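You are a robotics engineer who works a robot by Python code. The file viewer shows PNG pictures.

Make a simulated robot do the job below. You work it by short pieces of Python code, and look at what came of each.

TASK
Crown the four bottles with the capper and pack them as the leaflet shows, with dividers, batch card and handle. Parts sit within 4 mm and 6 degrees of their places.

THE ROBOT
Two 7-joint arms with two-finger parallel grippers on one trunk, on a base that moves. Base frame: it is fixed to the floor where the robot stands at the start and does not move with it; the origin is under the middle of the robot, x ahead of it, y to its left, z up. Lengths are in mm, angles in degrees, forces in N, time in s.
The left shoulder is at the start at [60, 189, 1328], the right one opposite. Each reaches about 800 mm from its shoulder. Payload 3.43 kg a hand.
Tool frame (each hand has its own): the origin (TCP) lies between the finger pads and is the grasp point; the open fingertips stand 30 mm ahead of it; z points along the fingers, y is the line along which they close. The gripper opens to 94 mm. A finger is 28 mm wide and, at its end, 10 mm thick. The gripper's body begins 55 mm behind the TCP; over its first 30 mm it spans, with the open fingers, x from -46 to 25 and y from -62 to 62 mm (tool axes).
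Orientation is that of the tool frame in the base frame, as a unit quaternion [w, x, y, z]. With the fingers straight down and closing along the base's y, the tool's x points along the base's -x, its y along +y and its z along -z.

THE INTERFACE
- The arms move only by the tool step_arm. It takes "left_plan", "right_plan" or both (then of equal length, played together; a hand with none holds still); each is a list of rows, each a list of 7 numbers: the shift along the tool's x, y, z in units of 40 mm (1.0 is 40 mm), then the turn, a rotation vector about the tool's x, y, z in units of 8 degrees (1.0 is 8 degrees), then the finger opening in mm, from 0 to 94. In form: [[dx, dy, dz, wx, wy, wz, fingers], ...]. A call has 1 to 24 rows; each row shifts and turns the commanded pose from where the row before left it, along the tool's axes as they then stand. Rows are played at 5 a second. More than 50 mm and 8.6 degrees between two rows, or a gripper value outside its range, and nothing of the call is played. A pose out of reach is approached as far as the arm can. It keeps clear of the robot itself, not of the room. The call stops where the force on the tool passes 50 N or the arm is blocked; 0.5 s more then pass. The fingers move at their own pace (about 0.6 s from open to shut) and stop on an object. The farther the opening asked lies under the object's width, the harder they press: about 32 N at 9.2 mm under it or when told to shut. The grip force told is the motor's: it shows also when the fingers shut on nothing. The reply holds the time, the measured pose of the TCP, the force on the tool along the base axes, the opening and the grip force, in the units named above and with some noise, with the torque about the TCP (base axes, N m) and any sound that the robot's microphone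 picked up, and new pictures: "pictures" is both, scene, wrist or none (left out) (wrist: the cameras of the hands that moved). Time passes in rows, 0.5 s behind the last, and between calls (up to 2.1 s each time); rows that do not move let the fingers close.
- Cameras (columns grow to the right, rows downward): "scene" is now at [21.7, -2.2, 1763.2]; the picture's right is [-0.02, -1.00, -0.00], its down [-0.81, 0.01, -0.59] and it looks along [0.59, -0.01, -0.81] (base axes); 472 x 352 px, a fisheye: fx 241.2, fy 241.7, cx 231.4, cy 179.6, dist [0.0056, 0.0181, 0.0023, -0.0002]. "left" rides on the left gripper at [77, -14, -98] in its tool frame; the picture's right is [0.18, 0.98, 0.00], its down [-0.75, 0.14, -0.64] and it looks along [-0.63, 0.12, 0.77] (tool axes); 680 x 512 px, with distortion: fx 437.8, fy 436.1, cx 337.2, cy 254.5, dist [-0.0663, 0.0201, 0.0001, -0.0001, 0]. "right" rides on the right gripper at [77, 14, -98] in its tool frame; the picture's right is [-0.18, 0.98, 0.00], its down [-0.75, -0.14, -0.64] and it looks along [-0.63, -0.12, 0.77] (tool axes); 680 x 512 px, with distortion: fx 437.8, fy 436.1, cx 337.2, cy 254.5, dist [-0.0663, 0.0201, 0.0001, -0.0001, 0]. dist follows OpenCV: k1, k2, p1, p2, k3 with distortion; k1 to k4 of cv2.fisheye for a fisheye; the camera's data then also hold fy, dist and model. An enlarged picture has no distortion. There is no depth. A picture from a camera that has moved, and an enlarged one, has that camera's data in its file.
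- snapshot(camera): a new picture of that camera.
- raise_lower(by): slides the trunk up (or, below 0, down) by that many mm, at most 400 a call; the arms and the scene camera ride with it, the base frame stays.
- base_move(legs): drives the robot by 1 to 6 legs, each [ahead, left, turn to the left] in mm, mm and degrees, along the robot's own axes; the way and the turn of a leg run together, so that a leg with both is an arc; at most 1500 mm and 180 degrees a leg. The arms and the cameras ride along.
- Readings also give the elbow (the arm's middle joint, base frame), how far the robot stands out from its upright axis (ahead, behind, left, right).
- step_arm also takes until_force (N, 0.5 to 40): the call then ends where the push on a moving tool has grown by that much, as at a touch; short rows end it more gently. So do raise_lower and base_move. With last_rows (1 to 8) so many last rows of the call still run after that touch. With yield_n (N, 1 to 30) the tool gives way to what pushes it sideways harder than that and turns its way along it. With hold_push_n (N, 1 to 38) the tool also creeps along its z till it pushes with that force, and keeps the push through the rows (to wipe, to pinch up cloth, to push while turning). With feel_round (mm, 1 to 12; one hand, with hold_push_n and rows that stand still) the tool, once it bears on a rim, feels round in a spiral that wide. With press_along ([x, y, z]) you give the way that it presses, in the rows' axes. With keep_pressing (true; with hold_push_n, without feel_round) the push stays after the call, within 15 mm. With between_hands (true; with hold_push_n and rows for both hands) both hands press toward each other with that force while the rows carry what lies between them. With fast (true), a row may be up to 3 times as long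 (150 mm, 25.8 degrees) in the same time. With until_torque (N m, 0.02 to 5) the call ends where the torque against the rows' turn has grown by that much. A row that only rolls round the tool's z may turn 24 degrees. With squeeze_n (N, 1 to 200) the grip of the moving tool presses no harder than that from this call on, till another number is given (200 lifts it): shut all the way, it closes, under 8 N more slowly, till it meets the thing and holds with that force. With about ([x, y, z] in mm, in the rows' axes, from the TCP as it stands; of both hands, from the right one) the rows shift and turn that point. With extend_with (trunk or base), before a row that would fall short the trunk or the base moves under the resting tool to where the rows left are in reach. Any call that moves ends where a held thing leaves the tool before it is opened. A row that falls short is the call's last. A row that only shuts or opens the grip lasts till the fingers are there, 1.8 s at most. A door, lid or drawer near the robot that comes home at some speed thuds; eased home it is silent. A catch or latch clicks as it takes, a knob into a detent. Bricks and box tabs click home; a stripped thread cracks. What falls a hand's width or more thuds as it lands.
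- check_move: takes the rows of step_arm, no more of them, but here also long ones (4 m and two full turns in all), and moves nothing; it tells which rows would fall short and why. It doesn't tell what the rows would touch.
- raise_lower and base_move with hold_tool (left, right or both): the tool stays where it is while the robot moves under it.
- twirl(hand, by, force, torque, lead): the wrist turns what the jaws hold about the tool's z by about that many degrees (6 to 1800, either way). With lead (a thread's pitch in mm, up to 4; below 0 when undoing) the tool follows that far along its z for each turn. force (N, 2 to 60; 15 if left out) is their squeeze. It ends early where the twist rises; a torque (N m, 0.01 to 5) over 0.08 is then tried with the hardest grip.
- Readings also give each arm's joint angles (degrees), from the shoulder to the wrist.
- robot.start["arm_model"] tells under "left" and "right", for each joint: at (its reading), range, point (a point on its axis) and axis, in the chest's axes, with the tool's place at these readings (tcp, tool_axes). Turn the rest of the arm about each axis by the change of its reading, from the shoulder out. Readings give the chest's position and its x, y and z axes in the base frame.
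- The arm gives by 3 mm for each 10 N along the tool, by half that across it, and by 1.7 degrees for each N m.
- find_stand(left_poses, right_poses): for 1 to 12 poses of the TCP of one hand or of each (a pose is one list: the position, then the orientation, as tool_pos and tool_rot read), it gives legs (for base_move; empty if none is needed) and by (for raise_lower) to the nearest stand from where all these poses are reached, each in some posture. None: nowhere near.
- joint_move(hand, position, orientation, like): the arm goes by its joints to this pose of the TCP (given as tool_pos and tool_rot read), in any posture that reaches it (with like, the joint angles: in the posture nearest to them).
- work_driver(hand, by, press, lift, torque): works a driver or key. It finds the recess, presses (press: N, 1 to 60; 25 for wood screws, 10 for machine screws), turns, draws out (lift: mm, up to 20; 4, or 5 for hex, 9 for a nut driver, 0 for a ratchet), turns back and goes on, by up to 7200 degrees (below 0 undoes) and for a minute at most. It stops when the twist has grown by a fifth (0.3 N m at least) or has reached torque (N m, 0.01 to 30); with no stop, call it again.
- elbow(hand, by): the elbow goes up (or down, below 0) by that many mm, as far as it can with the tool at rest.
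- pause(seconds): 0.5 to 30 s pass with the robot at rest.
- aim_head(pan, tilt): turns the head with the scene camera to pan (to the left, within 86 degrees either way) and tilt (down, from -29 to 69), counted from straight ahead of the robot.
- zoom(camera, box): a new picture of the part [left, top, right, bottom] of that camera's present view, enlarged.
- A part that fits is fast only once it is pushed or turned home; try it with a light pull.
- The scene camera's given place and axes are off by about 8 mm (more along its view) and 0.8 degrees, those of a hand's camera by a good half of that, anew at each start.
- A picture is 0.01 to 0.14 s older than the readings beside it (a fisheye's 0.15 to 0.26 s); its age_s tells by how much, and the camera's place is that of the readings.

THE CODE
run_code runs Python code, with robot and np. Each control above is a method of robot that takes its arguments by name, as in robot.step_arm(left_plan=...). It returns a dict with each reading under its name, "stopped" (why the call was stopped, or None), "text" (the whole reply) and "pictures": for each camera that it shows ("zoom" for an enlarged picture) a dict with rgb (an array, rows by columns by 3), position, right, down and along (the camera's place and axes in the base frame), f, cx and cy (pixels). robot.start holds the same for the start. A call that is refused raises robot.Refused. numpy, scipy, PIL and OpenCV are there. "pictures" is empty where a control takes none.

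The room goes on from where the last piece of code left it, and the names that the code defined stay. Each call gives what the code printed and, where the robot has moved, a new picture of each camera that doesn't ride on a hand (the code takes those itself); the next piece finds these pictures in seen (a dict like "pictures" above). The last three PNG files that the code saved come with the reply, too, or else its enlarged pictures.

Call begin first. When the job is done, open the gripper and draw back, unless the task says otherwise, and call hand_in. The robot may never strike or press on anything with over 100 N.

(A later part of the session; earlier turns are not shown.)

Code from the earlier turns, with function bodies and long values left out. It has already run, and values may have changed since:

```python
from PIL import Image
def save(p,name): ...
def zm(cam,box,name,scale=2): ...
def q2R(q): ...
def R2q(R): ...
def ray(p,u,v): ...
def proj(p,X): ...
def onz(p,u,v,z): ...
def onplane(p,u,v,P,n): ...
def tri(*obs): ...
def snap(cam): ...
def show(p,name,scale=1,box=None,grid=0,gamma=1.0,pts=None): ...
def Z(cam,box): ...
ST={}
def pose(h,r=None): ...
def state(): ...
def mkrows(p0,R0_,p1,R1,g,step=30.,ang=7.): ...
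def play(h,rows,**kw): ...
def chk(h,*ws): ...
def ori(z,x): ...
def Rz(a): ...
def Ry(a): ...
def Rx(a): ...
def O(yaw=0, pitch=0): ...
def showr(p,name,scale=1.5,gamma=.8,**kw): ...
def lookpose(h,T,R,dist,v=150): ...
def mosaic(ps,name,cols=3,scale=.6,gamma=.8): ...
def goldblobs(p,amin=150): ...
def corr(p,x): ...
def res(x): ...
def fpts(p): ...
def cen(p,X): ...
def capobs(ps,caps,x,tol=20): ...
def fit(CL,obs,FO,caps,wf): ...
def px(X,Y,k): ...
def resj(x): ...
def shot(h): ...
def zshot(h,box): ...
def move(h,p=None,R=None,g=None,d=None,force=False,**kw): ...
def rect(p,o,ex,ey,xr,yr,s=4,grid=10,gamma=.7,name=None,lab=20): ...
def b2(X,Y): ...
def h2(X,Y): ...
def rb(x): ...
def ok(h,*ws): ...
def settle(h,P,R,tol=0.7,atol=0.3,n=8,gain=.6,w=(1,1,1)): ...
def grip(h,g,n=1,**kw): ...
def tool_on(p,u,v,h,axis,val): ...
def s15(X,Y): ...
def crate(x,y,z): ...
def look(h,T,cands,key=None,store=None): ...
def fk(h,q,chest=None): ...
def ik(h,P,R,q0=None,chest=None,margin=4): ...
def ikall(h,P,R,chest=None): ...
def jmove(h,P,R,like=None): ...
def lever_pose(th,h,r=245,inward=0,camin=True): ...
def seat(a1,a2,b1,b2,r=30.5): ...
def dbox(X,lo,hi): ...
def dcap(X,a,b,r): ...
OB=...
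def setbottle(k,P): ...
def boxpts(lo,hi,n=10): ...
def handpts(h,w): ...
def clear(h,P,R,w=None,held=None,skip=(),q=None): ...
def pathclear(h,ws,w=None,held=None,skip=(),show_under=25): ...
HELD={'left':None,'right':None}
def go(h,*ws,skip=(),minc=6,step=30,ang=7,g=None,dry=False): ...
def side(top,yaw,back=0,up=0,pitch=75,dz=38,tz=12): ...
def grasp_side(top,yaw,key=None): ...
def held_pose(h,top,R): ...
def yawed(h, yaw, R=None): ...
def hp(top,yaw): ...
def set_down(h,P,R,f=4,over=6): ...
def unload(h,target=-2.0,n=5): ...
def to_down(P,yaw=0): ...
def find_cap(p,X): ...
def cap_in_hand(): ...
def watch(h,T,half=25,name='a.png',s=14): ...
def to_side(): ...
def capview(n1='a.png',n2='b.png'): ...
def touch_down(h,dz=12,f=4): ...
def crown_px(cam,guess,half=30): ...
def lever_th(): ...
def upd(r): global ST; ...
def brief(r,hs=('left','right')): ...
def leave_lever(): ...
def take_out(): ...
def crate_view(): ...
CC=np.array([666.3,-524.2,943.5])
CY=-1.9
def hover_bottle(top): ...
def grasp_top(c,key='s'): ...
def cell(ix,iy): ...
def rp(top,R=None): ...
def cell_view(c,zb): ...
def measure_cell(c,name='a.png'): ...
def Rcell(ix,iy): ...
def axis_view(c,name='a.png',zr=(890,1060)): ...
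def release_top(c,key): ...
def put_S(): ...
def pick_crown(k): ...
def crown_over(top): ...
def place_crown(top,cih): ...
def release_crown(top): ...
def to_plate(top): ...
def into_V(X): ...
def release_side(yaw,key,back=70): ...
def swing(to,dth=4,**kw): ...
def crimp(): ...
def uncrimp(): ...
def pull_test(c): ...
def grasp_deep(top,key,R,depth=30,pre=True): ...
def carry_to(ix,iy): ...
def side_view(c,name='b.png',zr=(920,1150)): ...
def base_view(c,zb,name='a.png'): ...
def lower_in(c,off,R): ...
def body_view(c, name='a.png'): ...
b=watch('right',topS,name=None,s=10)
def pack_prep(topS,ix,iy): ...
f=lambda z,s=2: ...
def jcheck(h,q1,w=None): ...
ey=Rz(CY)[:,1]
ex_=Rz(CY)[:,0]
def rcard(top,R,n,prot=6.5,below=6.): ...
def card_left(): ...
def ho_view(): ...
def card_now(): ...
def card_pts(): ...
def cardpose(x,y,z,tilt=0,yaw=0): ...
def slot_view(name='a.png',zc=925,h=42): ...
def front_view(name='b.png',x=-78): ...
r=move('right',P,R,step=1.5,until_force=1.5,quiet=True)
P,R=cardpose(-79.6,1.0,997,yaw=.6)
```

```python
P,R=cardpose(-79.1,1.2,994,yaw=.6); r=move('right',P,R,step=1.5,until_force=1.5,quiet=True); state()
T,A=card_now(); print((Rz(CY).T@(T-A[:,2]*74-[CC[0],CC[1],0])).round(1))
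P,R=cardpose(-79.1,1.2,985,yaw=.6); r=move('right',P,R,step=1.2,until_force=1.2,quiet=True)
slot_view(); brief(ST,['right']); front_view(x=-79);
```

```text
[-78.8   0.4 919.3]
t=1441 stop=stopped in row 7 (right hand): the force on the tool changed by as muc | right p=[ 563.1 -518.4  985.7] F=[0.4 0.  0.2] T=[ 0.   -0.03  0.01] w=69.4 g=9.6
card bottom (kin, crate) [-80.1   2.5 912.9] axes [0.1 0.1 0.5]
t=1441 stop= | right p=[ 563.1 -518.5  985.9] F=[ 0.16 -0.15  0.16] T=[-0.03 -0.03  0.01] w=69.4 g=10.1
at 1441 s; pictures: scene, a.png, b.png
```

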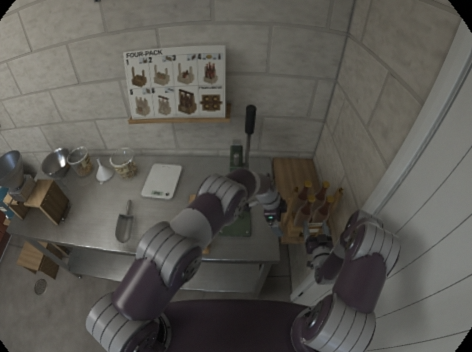

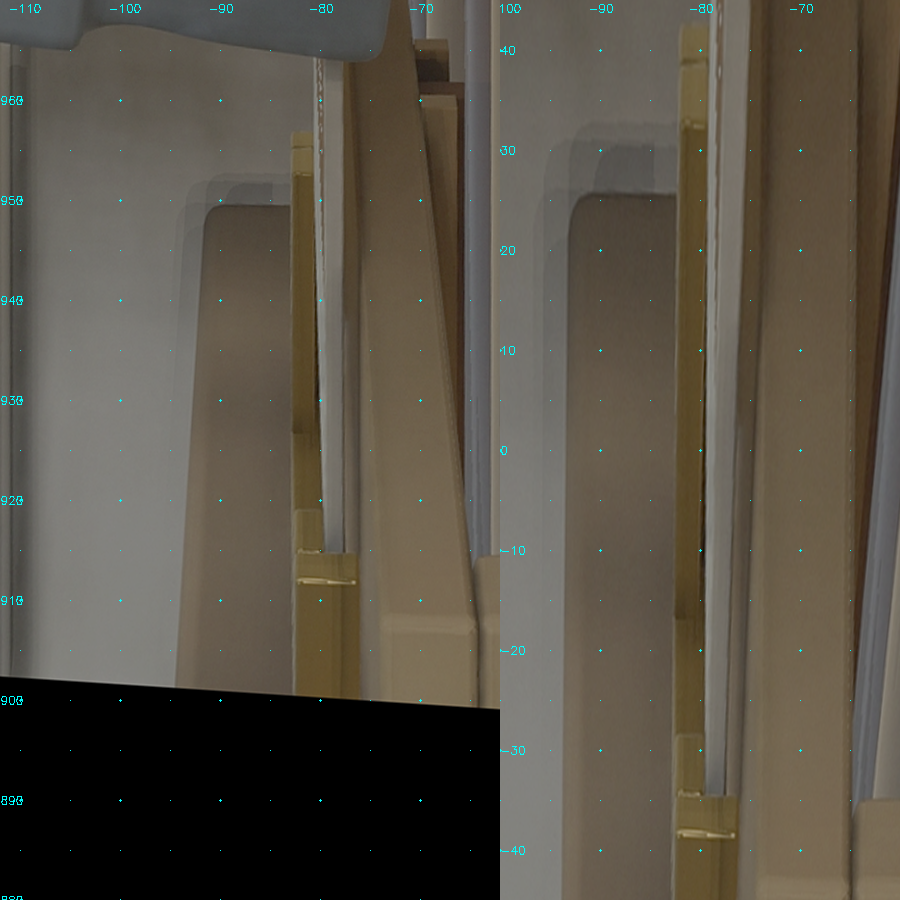

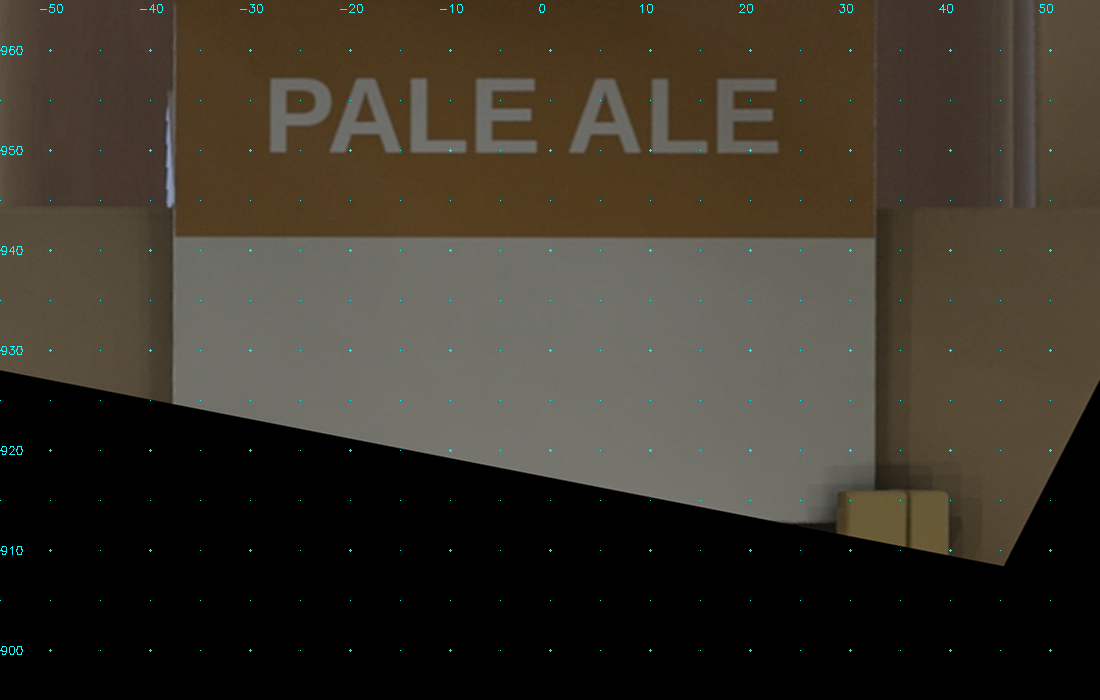

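```python
P,R=cardpose(-79.2,0.4,968,yaw=.6); r=move('right',P,R,step=1.5,until_force=2.5,quiet=True)
slot_view(); brief(ST,['right']); front_view(x=-79);
```

```text
card bottom (kin, crate) [-78.7  -0.1 896.5] axes [-0.2 -0.1  0.6]
t=1445 stop= | right p=[ 564.2 -520.7  969.5] F=[ 0.22  0.47 -0.18] T=[ 0.07  0.01 -0.01] w=69.4 g=9.7
at 1445 s; pictures: scene, a.png, b.png
```

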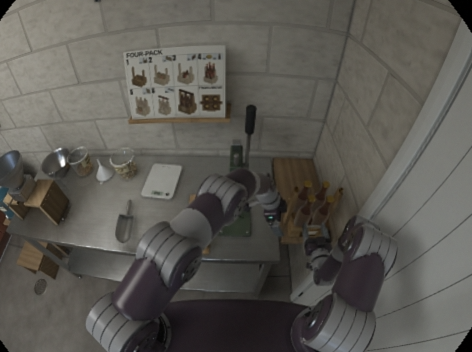

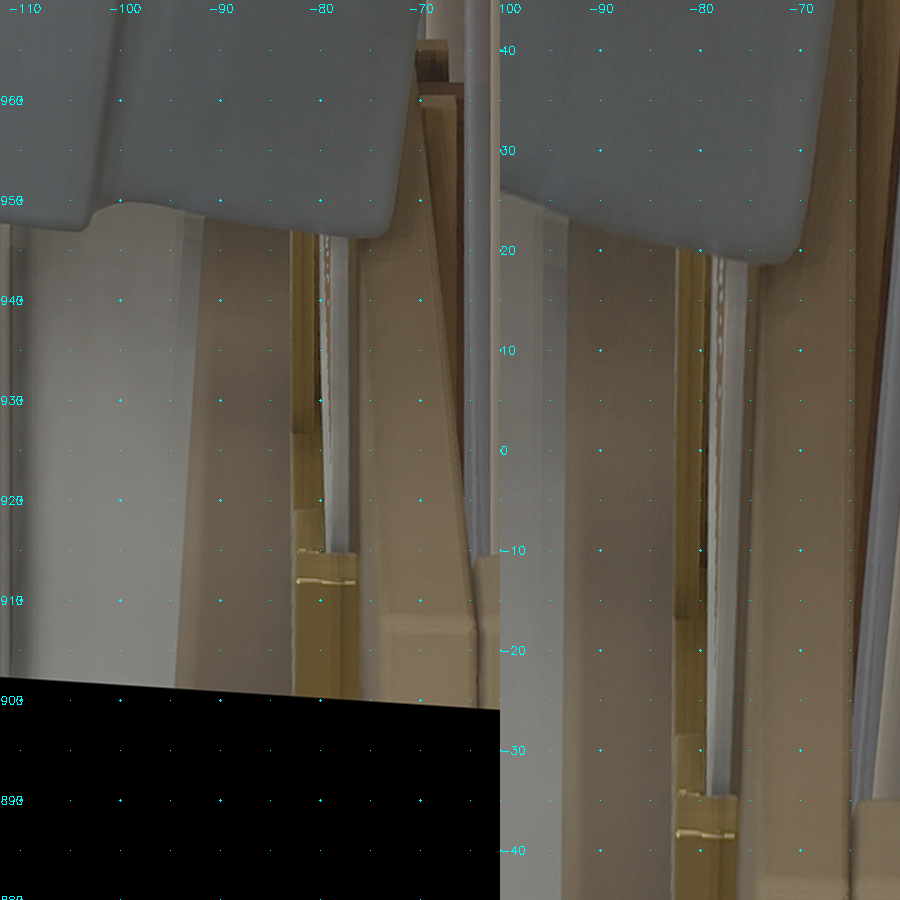

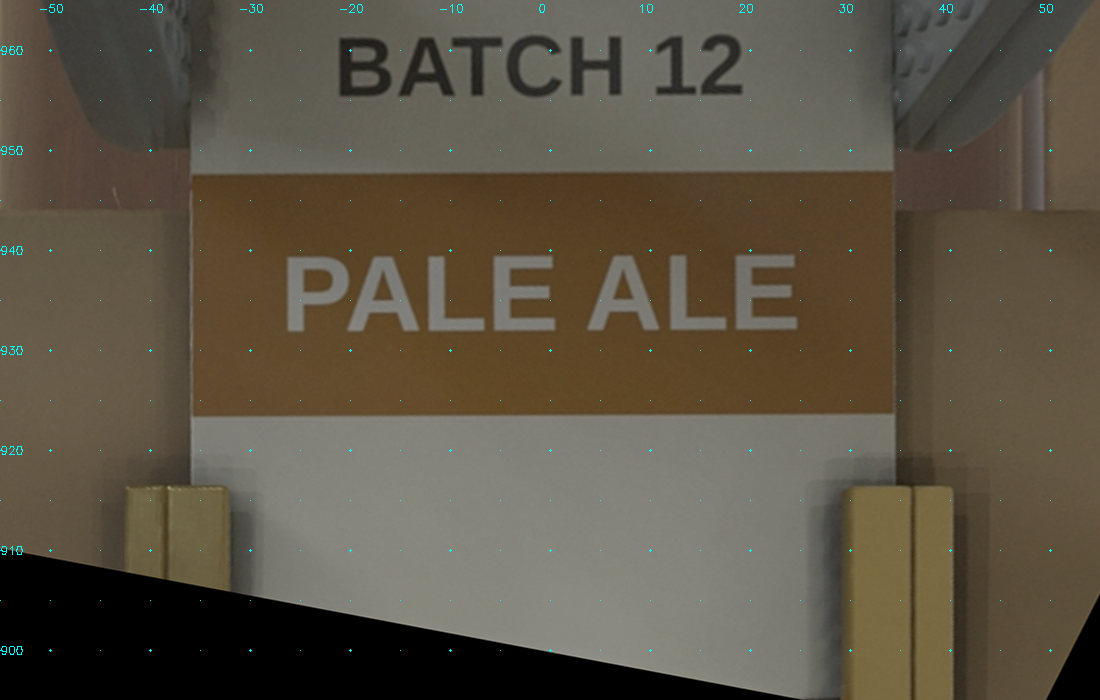

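```python
P,R=cardpose(-79.3,0.6,965.5,yaw=.6); r=move('right',P,R,step=1.2,until_force=2,quiet=True); state(); print(card_now()[0])
grip('right',75,4); grip('right',80,2); HELD['right']=None
r=move('right',d=-ex_*45+[0,0,3],step=6,until_force=4,quiet=True); assert not r['stopped']
grip('right',90,2,squeeze_n=200)
slot_view()
R2=O(CY,50); P2=lookpose('right',crate(-78,0,915),R2,200,150); go('right',(P2,R2),step=15); state()
p=shot('right'); u=proj(p,crate(-78,0,915))[0]; z=zshot('right',[u[0]-150,u[1]-112,u[0]+150,u[1]+112])
rect(z,crate(-78,0,0),-ey,[0,0,1],(-55,55),(865,965),8,grid=5,lab=10,name='b.png');
```

```text
[ 587.1  -520.45  966.22]
card bottom (kin, crate) [-124.7    0.3  894.6] axes [ 0.3 -0.4  0.5]
right clear {} 
  at [ 520.6 -515.7  958.7] [31.7, 64.0, 40.0, 91.8, -24.8, -63.9, -9.1]
at 1455 s; pictures: scene, a.png, b.png
```

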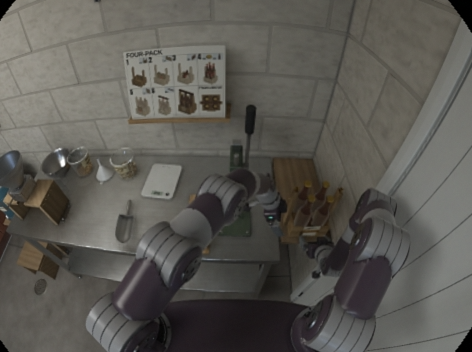

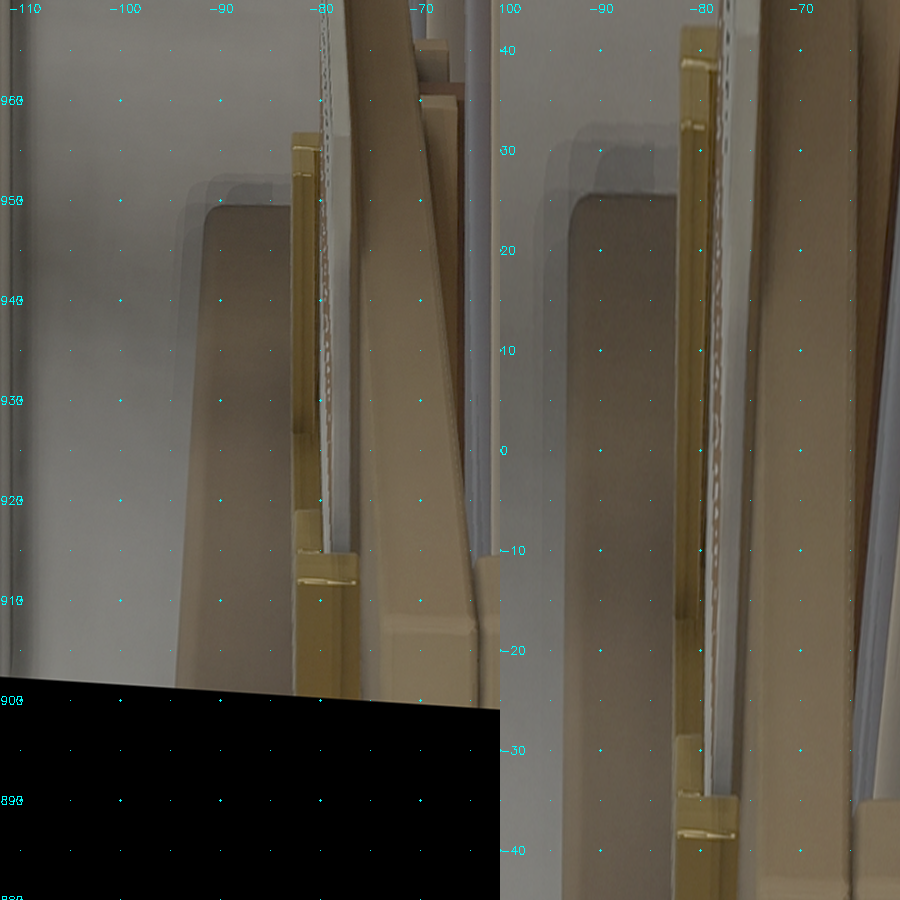

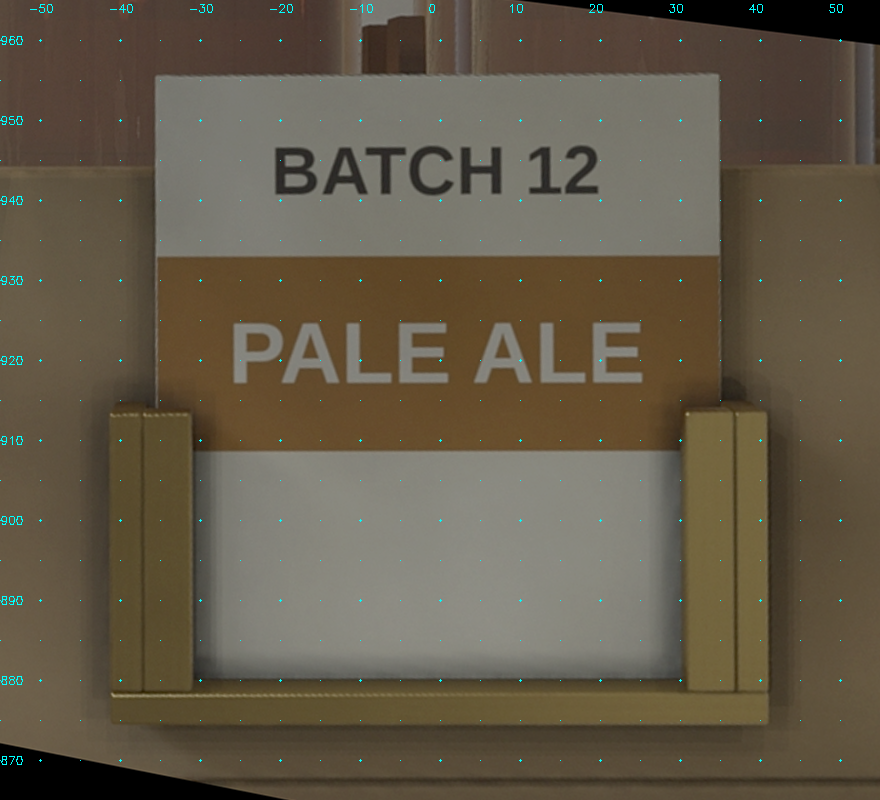

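```python
OB['cardc']=('b',[583,-562,870],[592,-480,957])
go('left',([555,-300,1065],O(-102,25)),([520,-150,1100],O(-70,15)),([480,60,1150],O(0,0)),step=25)
go('right',([490,-490,1060],O(0,45)),([490,-430,1180],O(0,40)),step=25)
P=np.array([450,-430,1200.]); R=O(0,0); q,e=ik('right',P,R,[10,25,8,126,0,21,-9]); print(q,e,jcheck('right',q)); jmove('right',P,R,q)
```

```text
left clear {'head': 22} 
  at [ 478.4   59.5 1150.2] [10.3, 36.3, 3.9, 124.1, -0.7, 15.8, -9.8]
right clear {} 
  at [ 490.6 -432.8 1180.1] [15.0, 16.9, 32.0, 133.0, -15.1, -41.9, -0.1]
[  9.95  22.91   7.9  127.93   0.08  21.25 -10.07] 1.1822650235356569e-05 {}
right None [ 449.1 -430.6 1200.5] [9.9, 19.1, 14.1, 124.8, -0.2, 21.9, -9.8]
at 1466 s; pictures: scene
```

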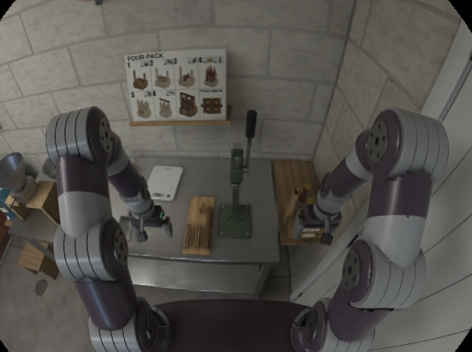

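```python
r=upd(robot.base_move(legs=[[137,0,0]])); print(r['stopped'],r['robot x, y, heading'],r['chest position']); state(); brief(ST)
Th=np.array([642,-88,895.])
R=O(-88,25); P=lookpose('left',Th,R,270,110); print(P)
q,e=ik('left',P,R); print(q,e)
go('left',([620,70,1100],O(-50,10)),(P,R),dry=True)
```

```text
None [230.2, -187.4, -0.2] [229.8, -189.5, 1379.4]
t=1468 stop= | left p=[ 615.7   58.1 1150.7] F=[ 0.05 -0.4   0.18] T=[0.01 0.   0.01] w=94.2 g=0.1 | right p=[ 586.3 -430.4 1199.3] F=[-0.01 -0.02 -0.37] T=[ 0.02 -0.01 -0.01] w=90.5 g=0.0
[ 634.28   -4.94 1025.06]
[  13.6    66.33   -1.54  112.33 -107.23  -25.69    6.38] 0.0011909673301768197
left clear {}
at 1468 s; pictures: scene
```

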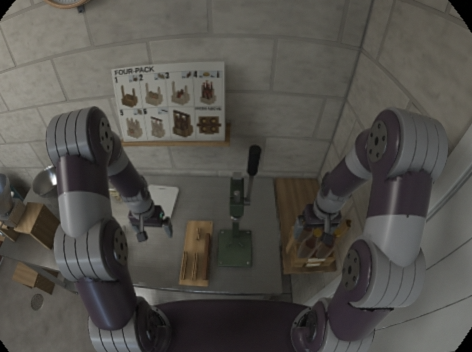

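```python
go('left',([620,70,1100],O(-50,10)),(P,R)); state(); p=shot('left'); HD={'a':p}; show(p,'a.png',1.5,gamma=.7)
u=proj(p,Th)[0]; HD['az']=zshot('left',[u[0]-220,max(0,u[1]-110),u[0]+220,u[1]+110])
rect(HD['az'],[0,-88,0],[1,0,0],[0,0,1],(520,770),(850,940),6,grid=5,lab=10,name='b.png');
```

```text
left clear {} 
  at [ 632.2   -7.1 1025. ] [13.5, 35.4, 58.0, 72.1, 53.5, 31.2, -152.0]
at 1473 s; pictures: scene, a.png, b.png
```

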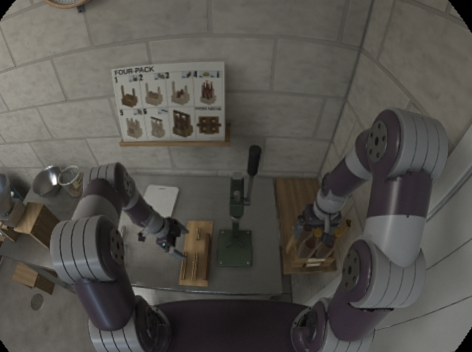

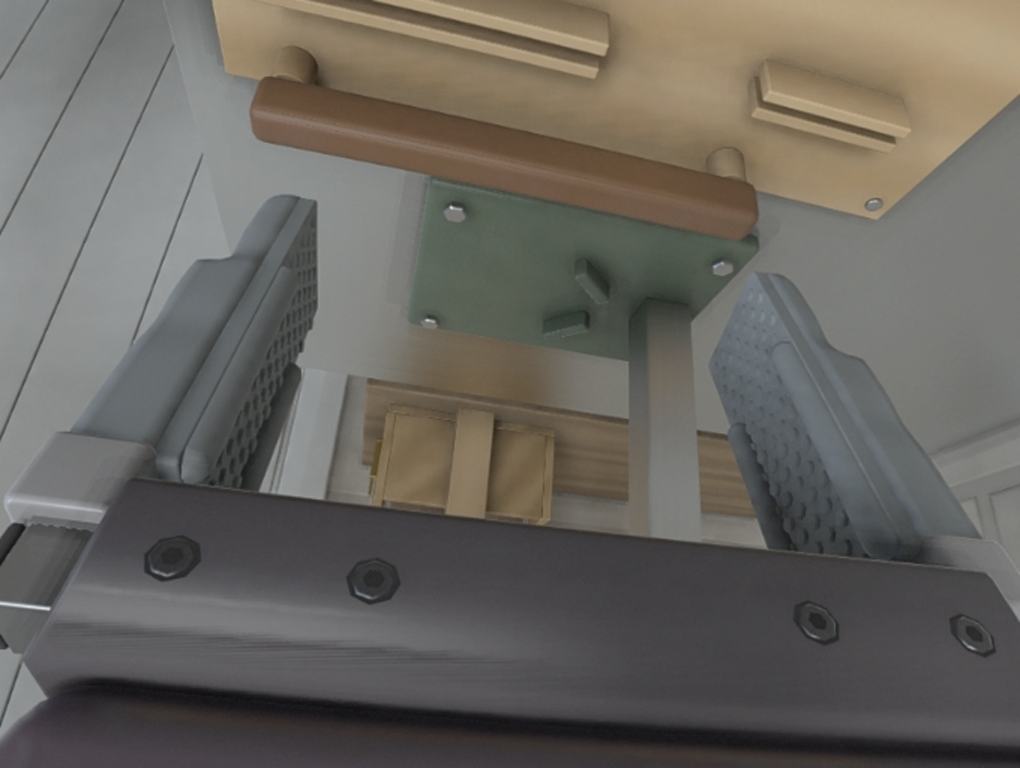

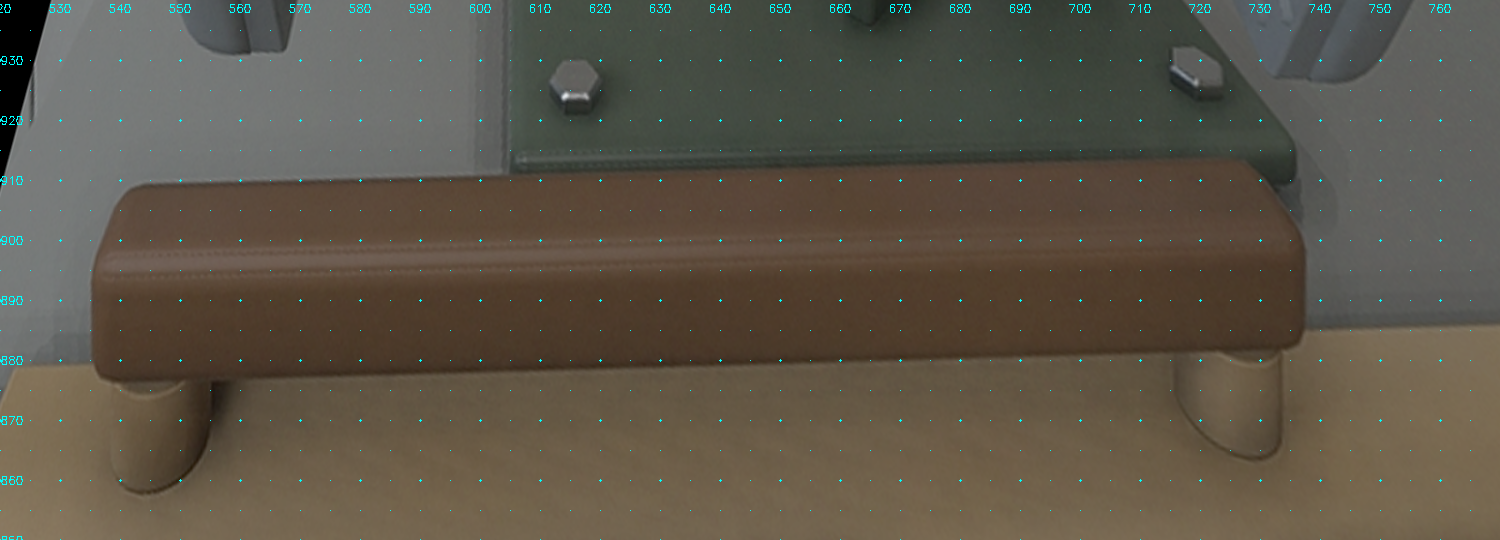

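```python
go('left',([620,70,1100],O(-50,10)),([620,115,1130],O(0,0)))
SK={}
def sock_view(key,zt=1110.5):
    state(); p=shot('right'); out=[]
    for i,s in enumerate((90.8,-90.8)):
        u=proj(p,crate(0,s,zt))[0]; z=zshot('right',[u[0]-56,u[1]-42,u[0]+56,u[1]+42]); SK[key,i]=z
        out.append(rect(z,crate(0,s,zt),-ey,ex_,(-16,16),(-16,16),16,grid=2,lab=4))
    return np.hstack(out)
go('right',(crate(-25,0,1200),O(CY,0)),g=94); a=sock_view('a')
go('right',(crate(25,0,1200),O(CY,0)),g=94); b=sock_view('b')
Image.fromarray(np.vstack([a,b])).save('a.png'); print(SK['a',0]['position'],SK['b',0]['position'])
```

```text
left clear {} 
  at [ 622.5  115.5 1129.2] [19.3, 38.8, 9.6, 115.0, -0.4, 16.7, -18.7]
right clear {} 
  at [ 641.1 -522.4 1199.2] [22.1, 29.5, 11.5, 107.2, 0.3, 31.9, -20.8]
right clear {} 
  at [ 692.1 -525.2 1199.2] [19.9, 36.7, 8.4, 96.2, 0.3, 38.4, -18.1]
Traceback (most recent call last):
  File "code188", line 10, in <module>
    go('right',(crate(25,0,1200),O(CY,0)),g=94); b=sock_view('b')
                                                   ~~~~~~~~~^^^^^
  File "code188", line 6, in sock_view
    u=proj(p,crate(0,s,zt))[0]; z=zshot('right',[u[0]-56,u[1]-42,u[0]+56,u[1]+42]); SK[key,i]=z
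                                  ~~~~~^^^^^^^^^^^^^^^^^^^^^^^^^^^^^^^^^^^^^^^^^^^
  File "code24", line 20, in zshot
    p=Z(h,box); p=corr(p,XC[h]); p['hand']=h; return p
  File "code5", line 53, in Z
    def Z(cam,box): return robot.zoom(camera=cam,box=[int(b) for b in box])['pictures']['zoom']
                           ~~~~~~~~~~^^^^^^^^^^^^^^^^^^^^^^^^^^^^^^^^^^^^^^
Refused: -16 is not a number from 0 to 512
at 1480 s; pictures: scene, 2162_zoom.png, 2163_zoom.png
```

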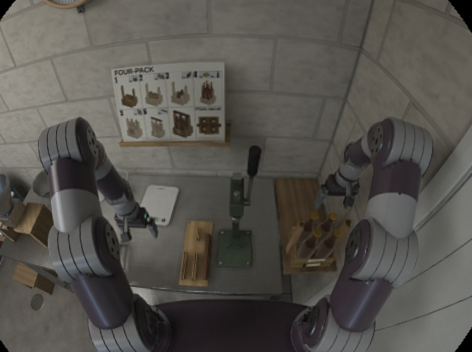

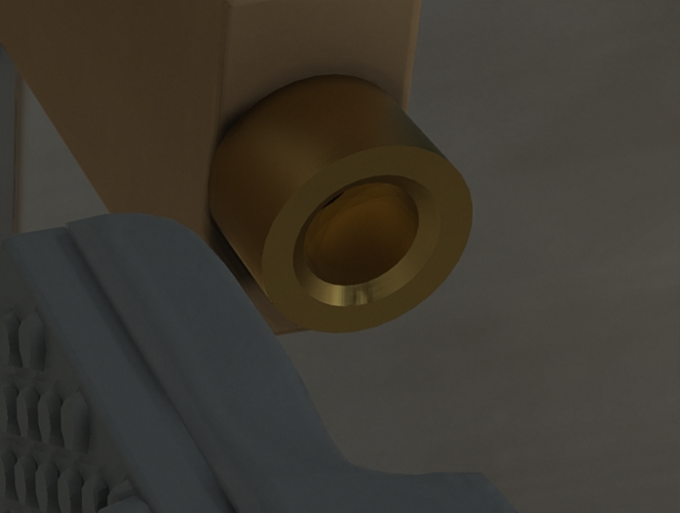

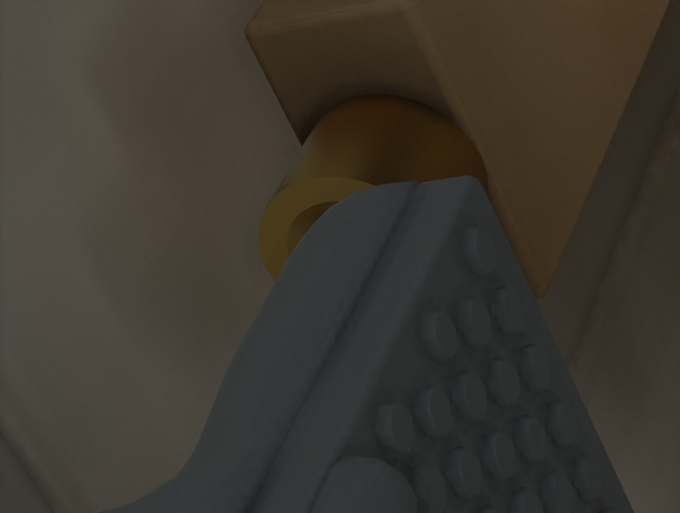

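```python
grip('right',40,3)
go('right',(crate(-5,0,1210),O(CY,0))); a=sock_view('a')
go('right',(crate(-55,0,1200),O(CY,0))); b=sock_view('b')
Image.fromarray(np.vstack([a,b])).save('a.png'); print(SK['a',0]['position'],SK['b',0]['position'])
```

```text
right clear {} 
  at [ 662.6 -524.9 1210.8] [21.1, 30.9, 10.0, 102.7, -0.5, 36.0, -19.1]
right clear {} 
  at [ 612.2 -522.1 1199.5] [23.9, 24.7, 14.1, 112.7, 0.2, 28.5, -22.6]
[ 584.17 -504.02 1308.56] [ 530.88 -501.93 1299.31]
at 1485 s; pictures: scene, a.png
```

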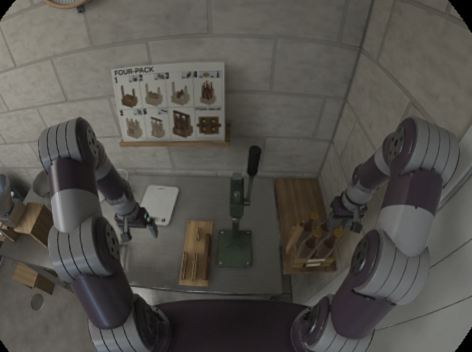

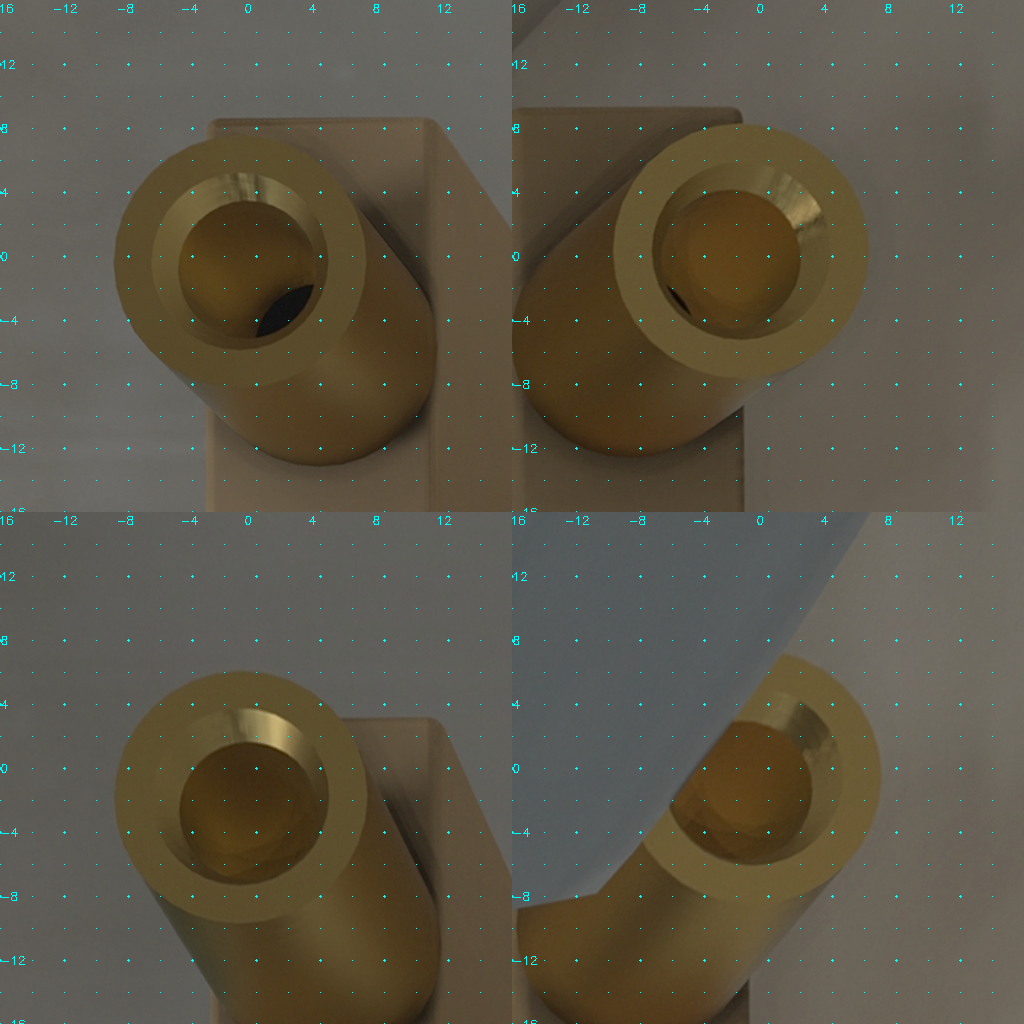

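```python
to_side()
go('left',([640,160,1120],O(-40,55)),([620,190,1070],O(-88,42)),g=94)
Rh=O(-1.8,0)
ws=[([560,-430,1200],O(0,0)),([550,-300,1170],O(0,0)),([560,-120,1100],O(0,0)),([620,-88,1040],Rh)]
go('right',*ws,g=50,dry=True)
go('right',*ws,([636.5,-88,915],Rh),g=50,dry=True,skip=('handle',))
```

```text
left None [ 700.   101.3 1199.6] [16.9, 22.8, 41.0, 119.5, -6.5, -68.2, -0.3]
left clear {} 
  at [ 620.3  189.4 1070. ] [45.3, 65.1, 13.3, 74.2, -146.8, -63.5, 22.1]
right clear {} 
right clear {'rack': 1, 'plate': 19}
at 1492 s; pictures: scene
```

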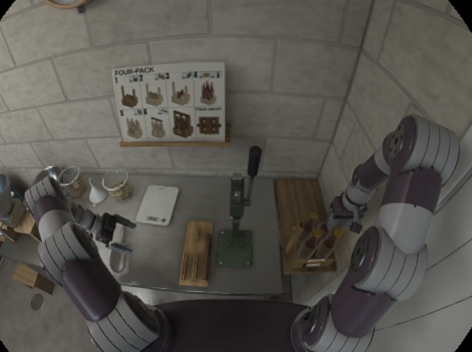

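```python
go('right',*ws,g=50); state(); p=shot('right'); HD['b']=p; show(p,'b.png',1.2,gamma=.7)
rect(p,[0,0,904],[1,0,0],[0,1,0],(520,760),(-115,-55),6,grid=5,lab=10,name='a.png');
```

```text
right clear {} 
  at [ 619.9  -87.9 1038.4] [-41.2, 60.0, 11.9, 84.4, 0.3, 23.8, 42.8]
at 1500 s; pictures: scene, b.png, a.png
```

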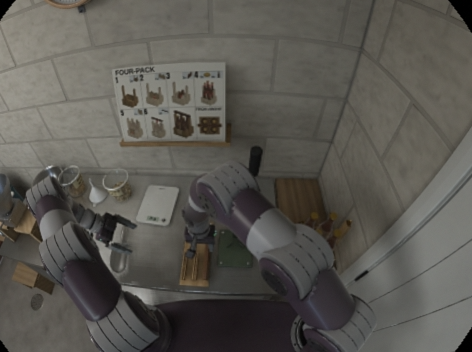

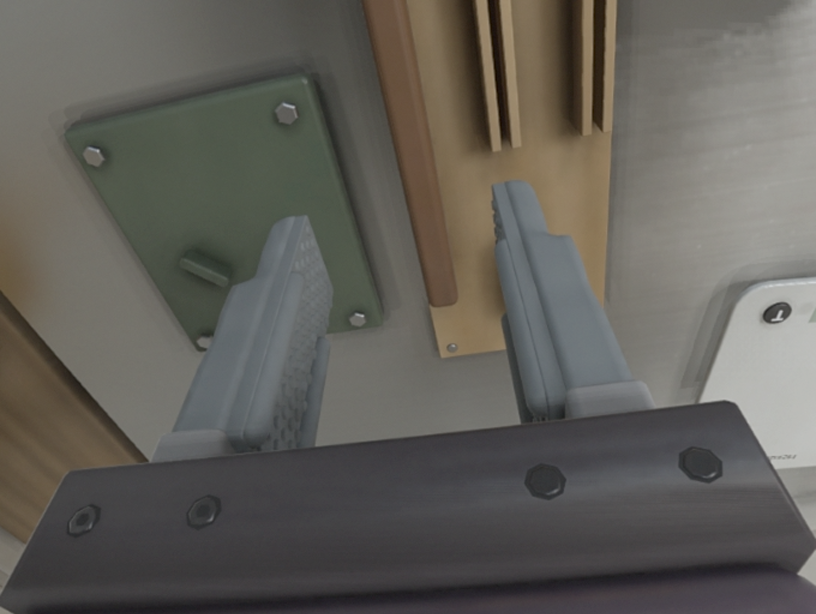

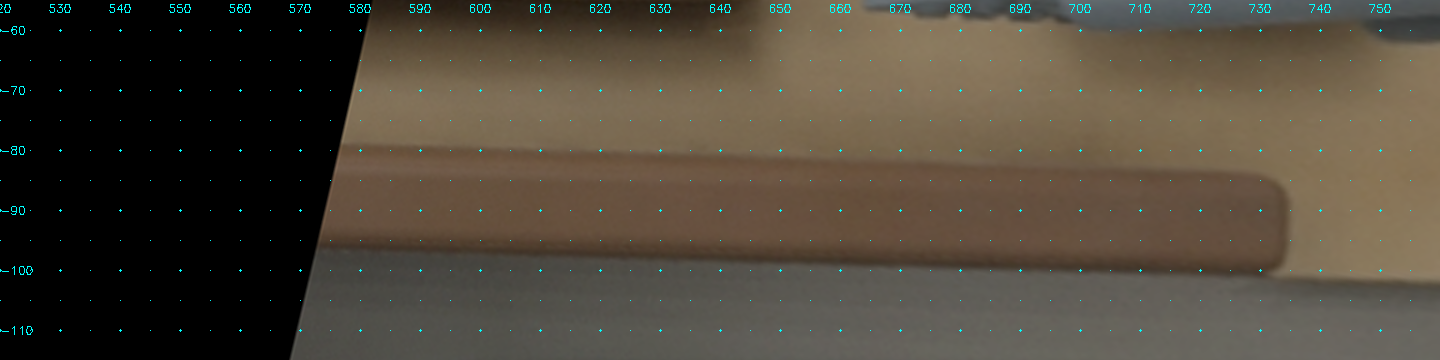

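```python
Rh=O(-1.7,0); Pg=np.array([637.5,-90.7,913.])
go('right',(Pg+[0,0,45],Rh),g=32,skip=('handle',),step=15); settle('right',Pg+[0,0,35],Rh,tol=1,n=3,gain=.5,w=(1,1,.1),atol=.4)
r=move('right',Pg,Rh,step=4,until_force=3,quiet=True); assert not r['stopped']
settle('right',Pg,Rh,tol=.7,n=6,gain=.5,atol=.3); grip('right',24,3); state()
p=shot('right'); show(p,'b.png',2,box=(180,0,560,370),gamma=.7)
pl=shot('left'); u=proj(pl,[637.5,-82,895])[0]; z=zshot('left',[u[0]-170,max(0,u[1]-80),u[0]+170,u[1]+80])
rect(z,[637.5,-82.7,0],Rz(-1.7)[:,0],[0,0,1],(-110,110),(860,940),6,grid=5,lab=10,name='a.png');
```

```text
right clear {} 
  at [635.3 -89.7 959.4] [-39.6, 74.1, 11.4, 72.1, 0.5, 21.9, 40.6]
settled right 2 err [0.4 0.  0.2] [ 0.12  0.11 -0.02]
settled right 5 err [-0.8  0.6  0. ] [-0.12 -0.23 -0.02]
at 1510 s; pictures: scene, b.png, a.png
```

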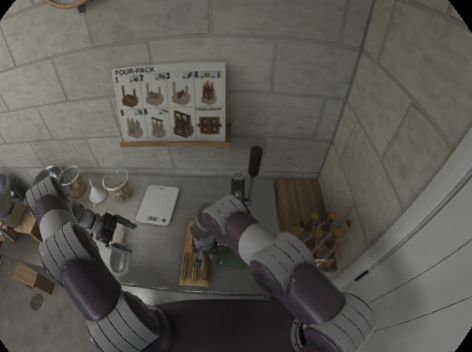

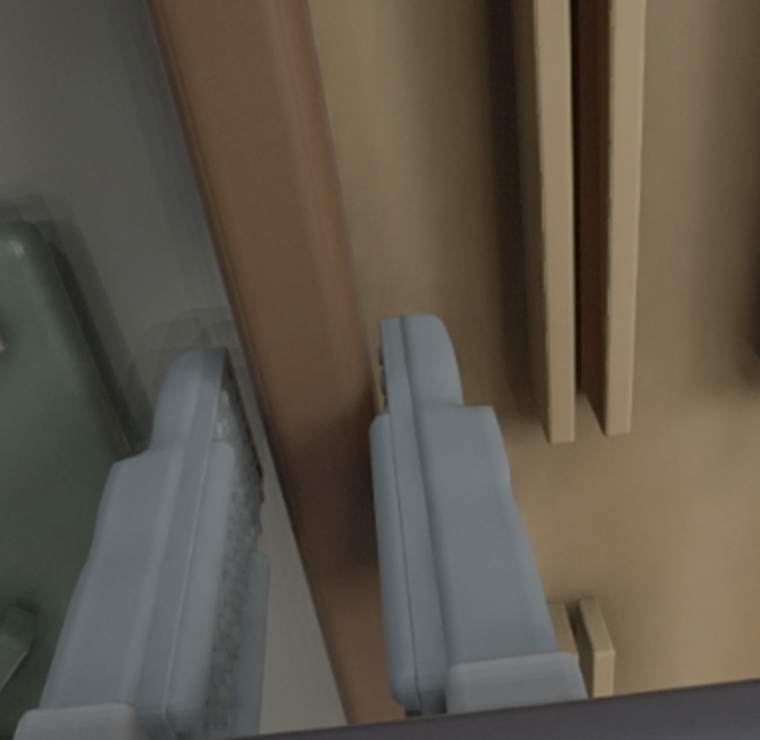

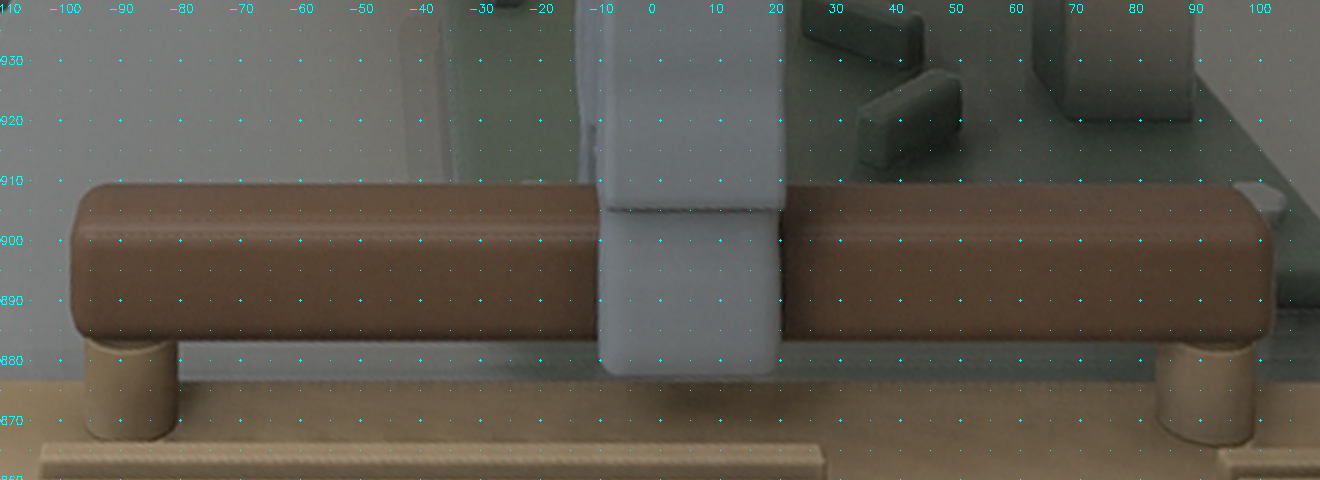

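```python
Pg=np.array([635.5,-90.4,913.]); settle('right',Pg,Rh,tol=.7,n=4,gain=.6,atol=.3)
r=grip('right',0,4); brief(r,['right']); HG=pose('right')
r=move('right',d=[0,0,22],step=2,until_force=8,quiet=True); state(); brief(ST,['right']); assert not r['stopped']
OB.pop('handle')
hb=boxpts([-100,-8,9],[100,8,29]); hpeg=np.array([[s*90.7,0,z] for s in(-1,1) for z in (32,36,40)])
HELD['right']=(np.vstack([hb,hpeg]),np.r_[np.zeros(len(hb)),np.full(6,4.)])
move('right',d=[-15,0,100],step=12,quiet=True); state(); brief(ST,['right'])
tp,tR=pose('right'); pl=shot('left'); show(pl,'b.png',1.3,gamma=.7); print(proj(pl,tp+tR@np.array([0,0,25])))
```

```text
settled right 3 err [-0.7  0.4 -1.1] [-0.12 -0.11  0.1 ]
t=1513 stop= | right p=[635.  -89.5 911.9] F=[-0.05  1.27  0.03] T=[ 0.07 -0.02  0.01] w=16.8 g=31.6
t=1516 stop= | right p=[635.  -91.3 934.5] F=[-0.21  0.28 -0.52] T=[-0.01  0.01  0.  ] w=16.8 g=31.9
t=1519 stop= | right p=[ 620.3  -92.8 1033.5] F=[ 0.19 -0.1  -0.97] T=[-0.03  0.01  0.  ] w=16.8 g=31.9
[[298.94 225.64]]
at 1519 s; pictures: scene, b.png
```

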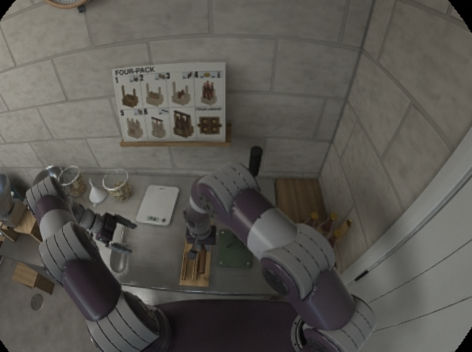

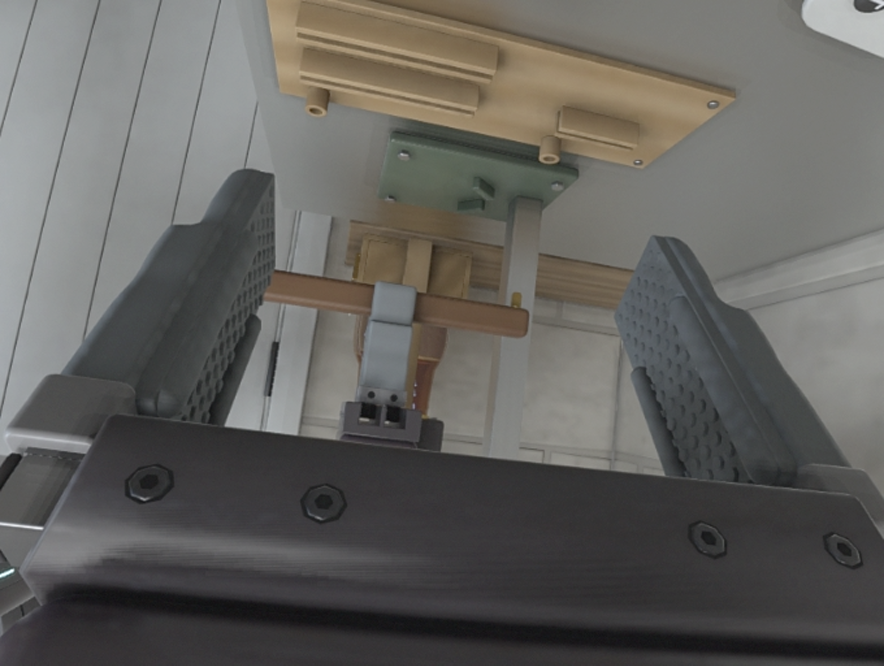

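```python
T=tp+tR@np.array([0,0,30]); R=O(-91,72); P=lookpose('left',T,R,300,90); print(P)
go('left',(P,R),dry=True)
go('left',(P,R),step=15); state(); tp,tR=pose('right'); pl=shot('left'); print(pl['position'])
u=proj(pl,T)[0]; z=zshot('left',[u[0]-190,max(0,u[1]-90),u[0]+190,u[1]+90])
rect(z,tp,-tR[:,0],-tR[:,2],(-110,110),(-55,15),7,grid=5,lab=10,name='a.png');
```

```text
[ 618.73   89.51 1041.55]
left clear {} 
left clear {} 
  at [ 616.8   89.8 1040.5] [40.8, 82.9, 13.4, 64.1, -134.4, -85.1, 14.3]
[601.72 206.35 995.85]
at 1521 s; pictures: scene, a.png
```

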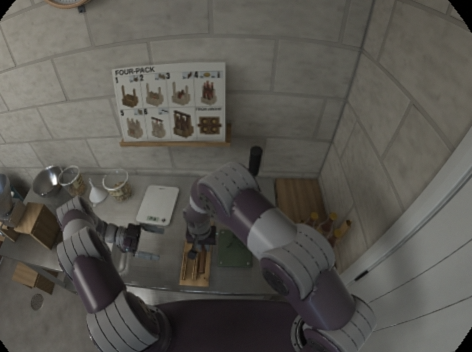

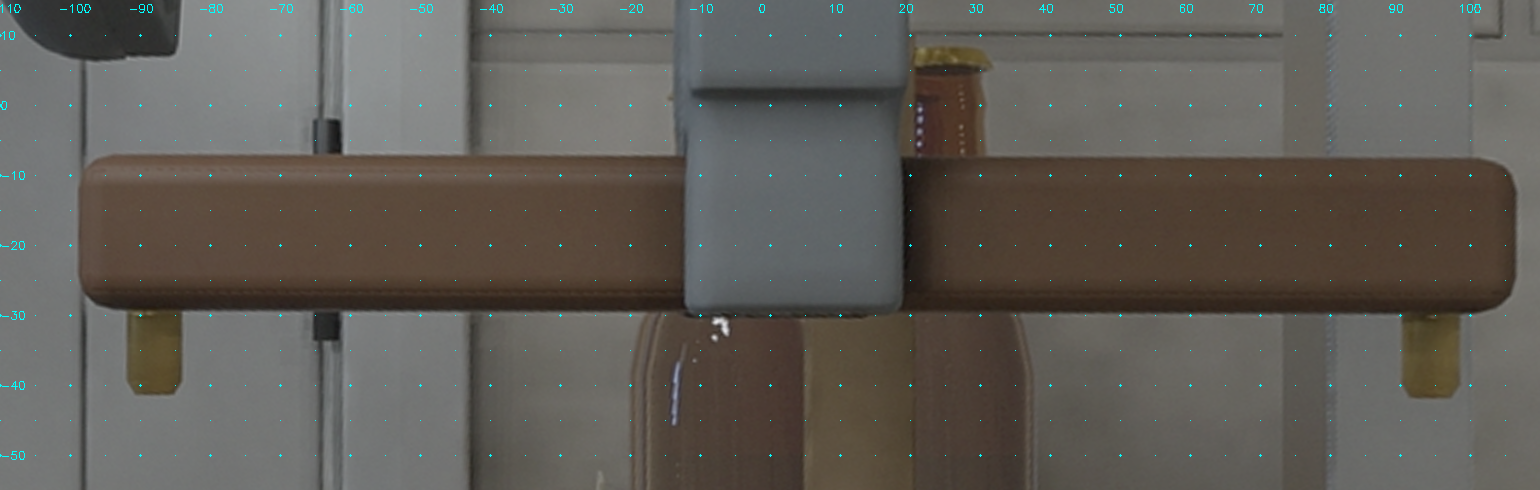

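```python
Rq=O(CY+.3-90,0)
go('left',([600,170,1120],O(-88,55)))
def hpose(x,y,z,yaw=0): return crate(x,y,z),O(CY+.3+yaw-90,0)
ws=[([560,-80,1080],O(-20,0)),([545,-80,1150],O(-55,0)),([555,-100,1200],O(-90,0)),([560,-330,1200],O(-90,0)),([580,-500,1200],Rq),hpose(-.6,1.5,1195),hpose(-.6,1.5,1163)]
go('right',*ws,dry=True)
```

```text
left clear {} 
  at [ 599.2  169.4 1121.4] [48.0, 60.9, 14.5, 78.1, -143.5, -75.5, 18.4]
right clear {'postL': 7, 'postR': 7, 'rwall': 17}
at 1523 s; pictures: scene
```

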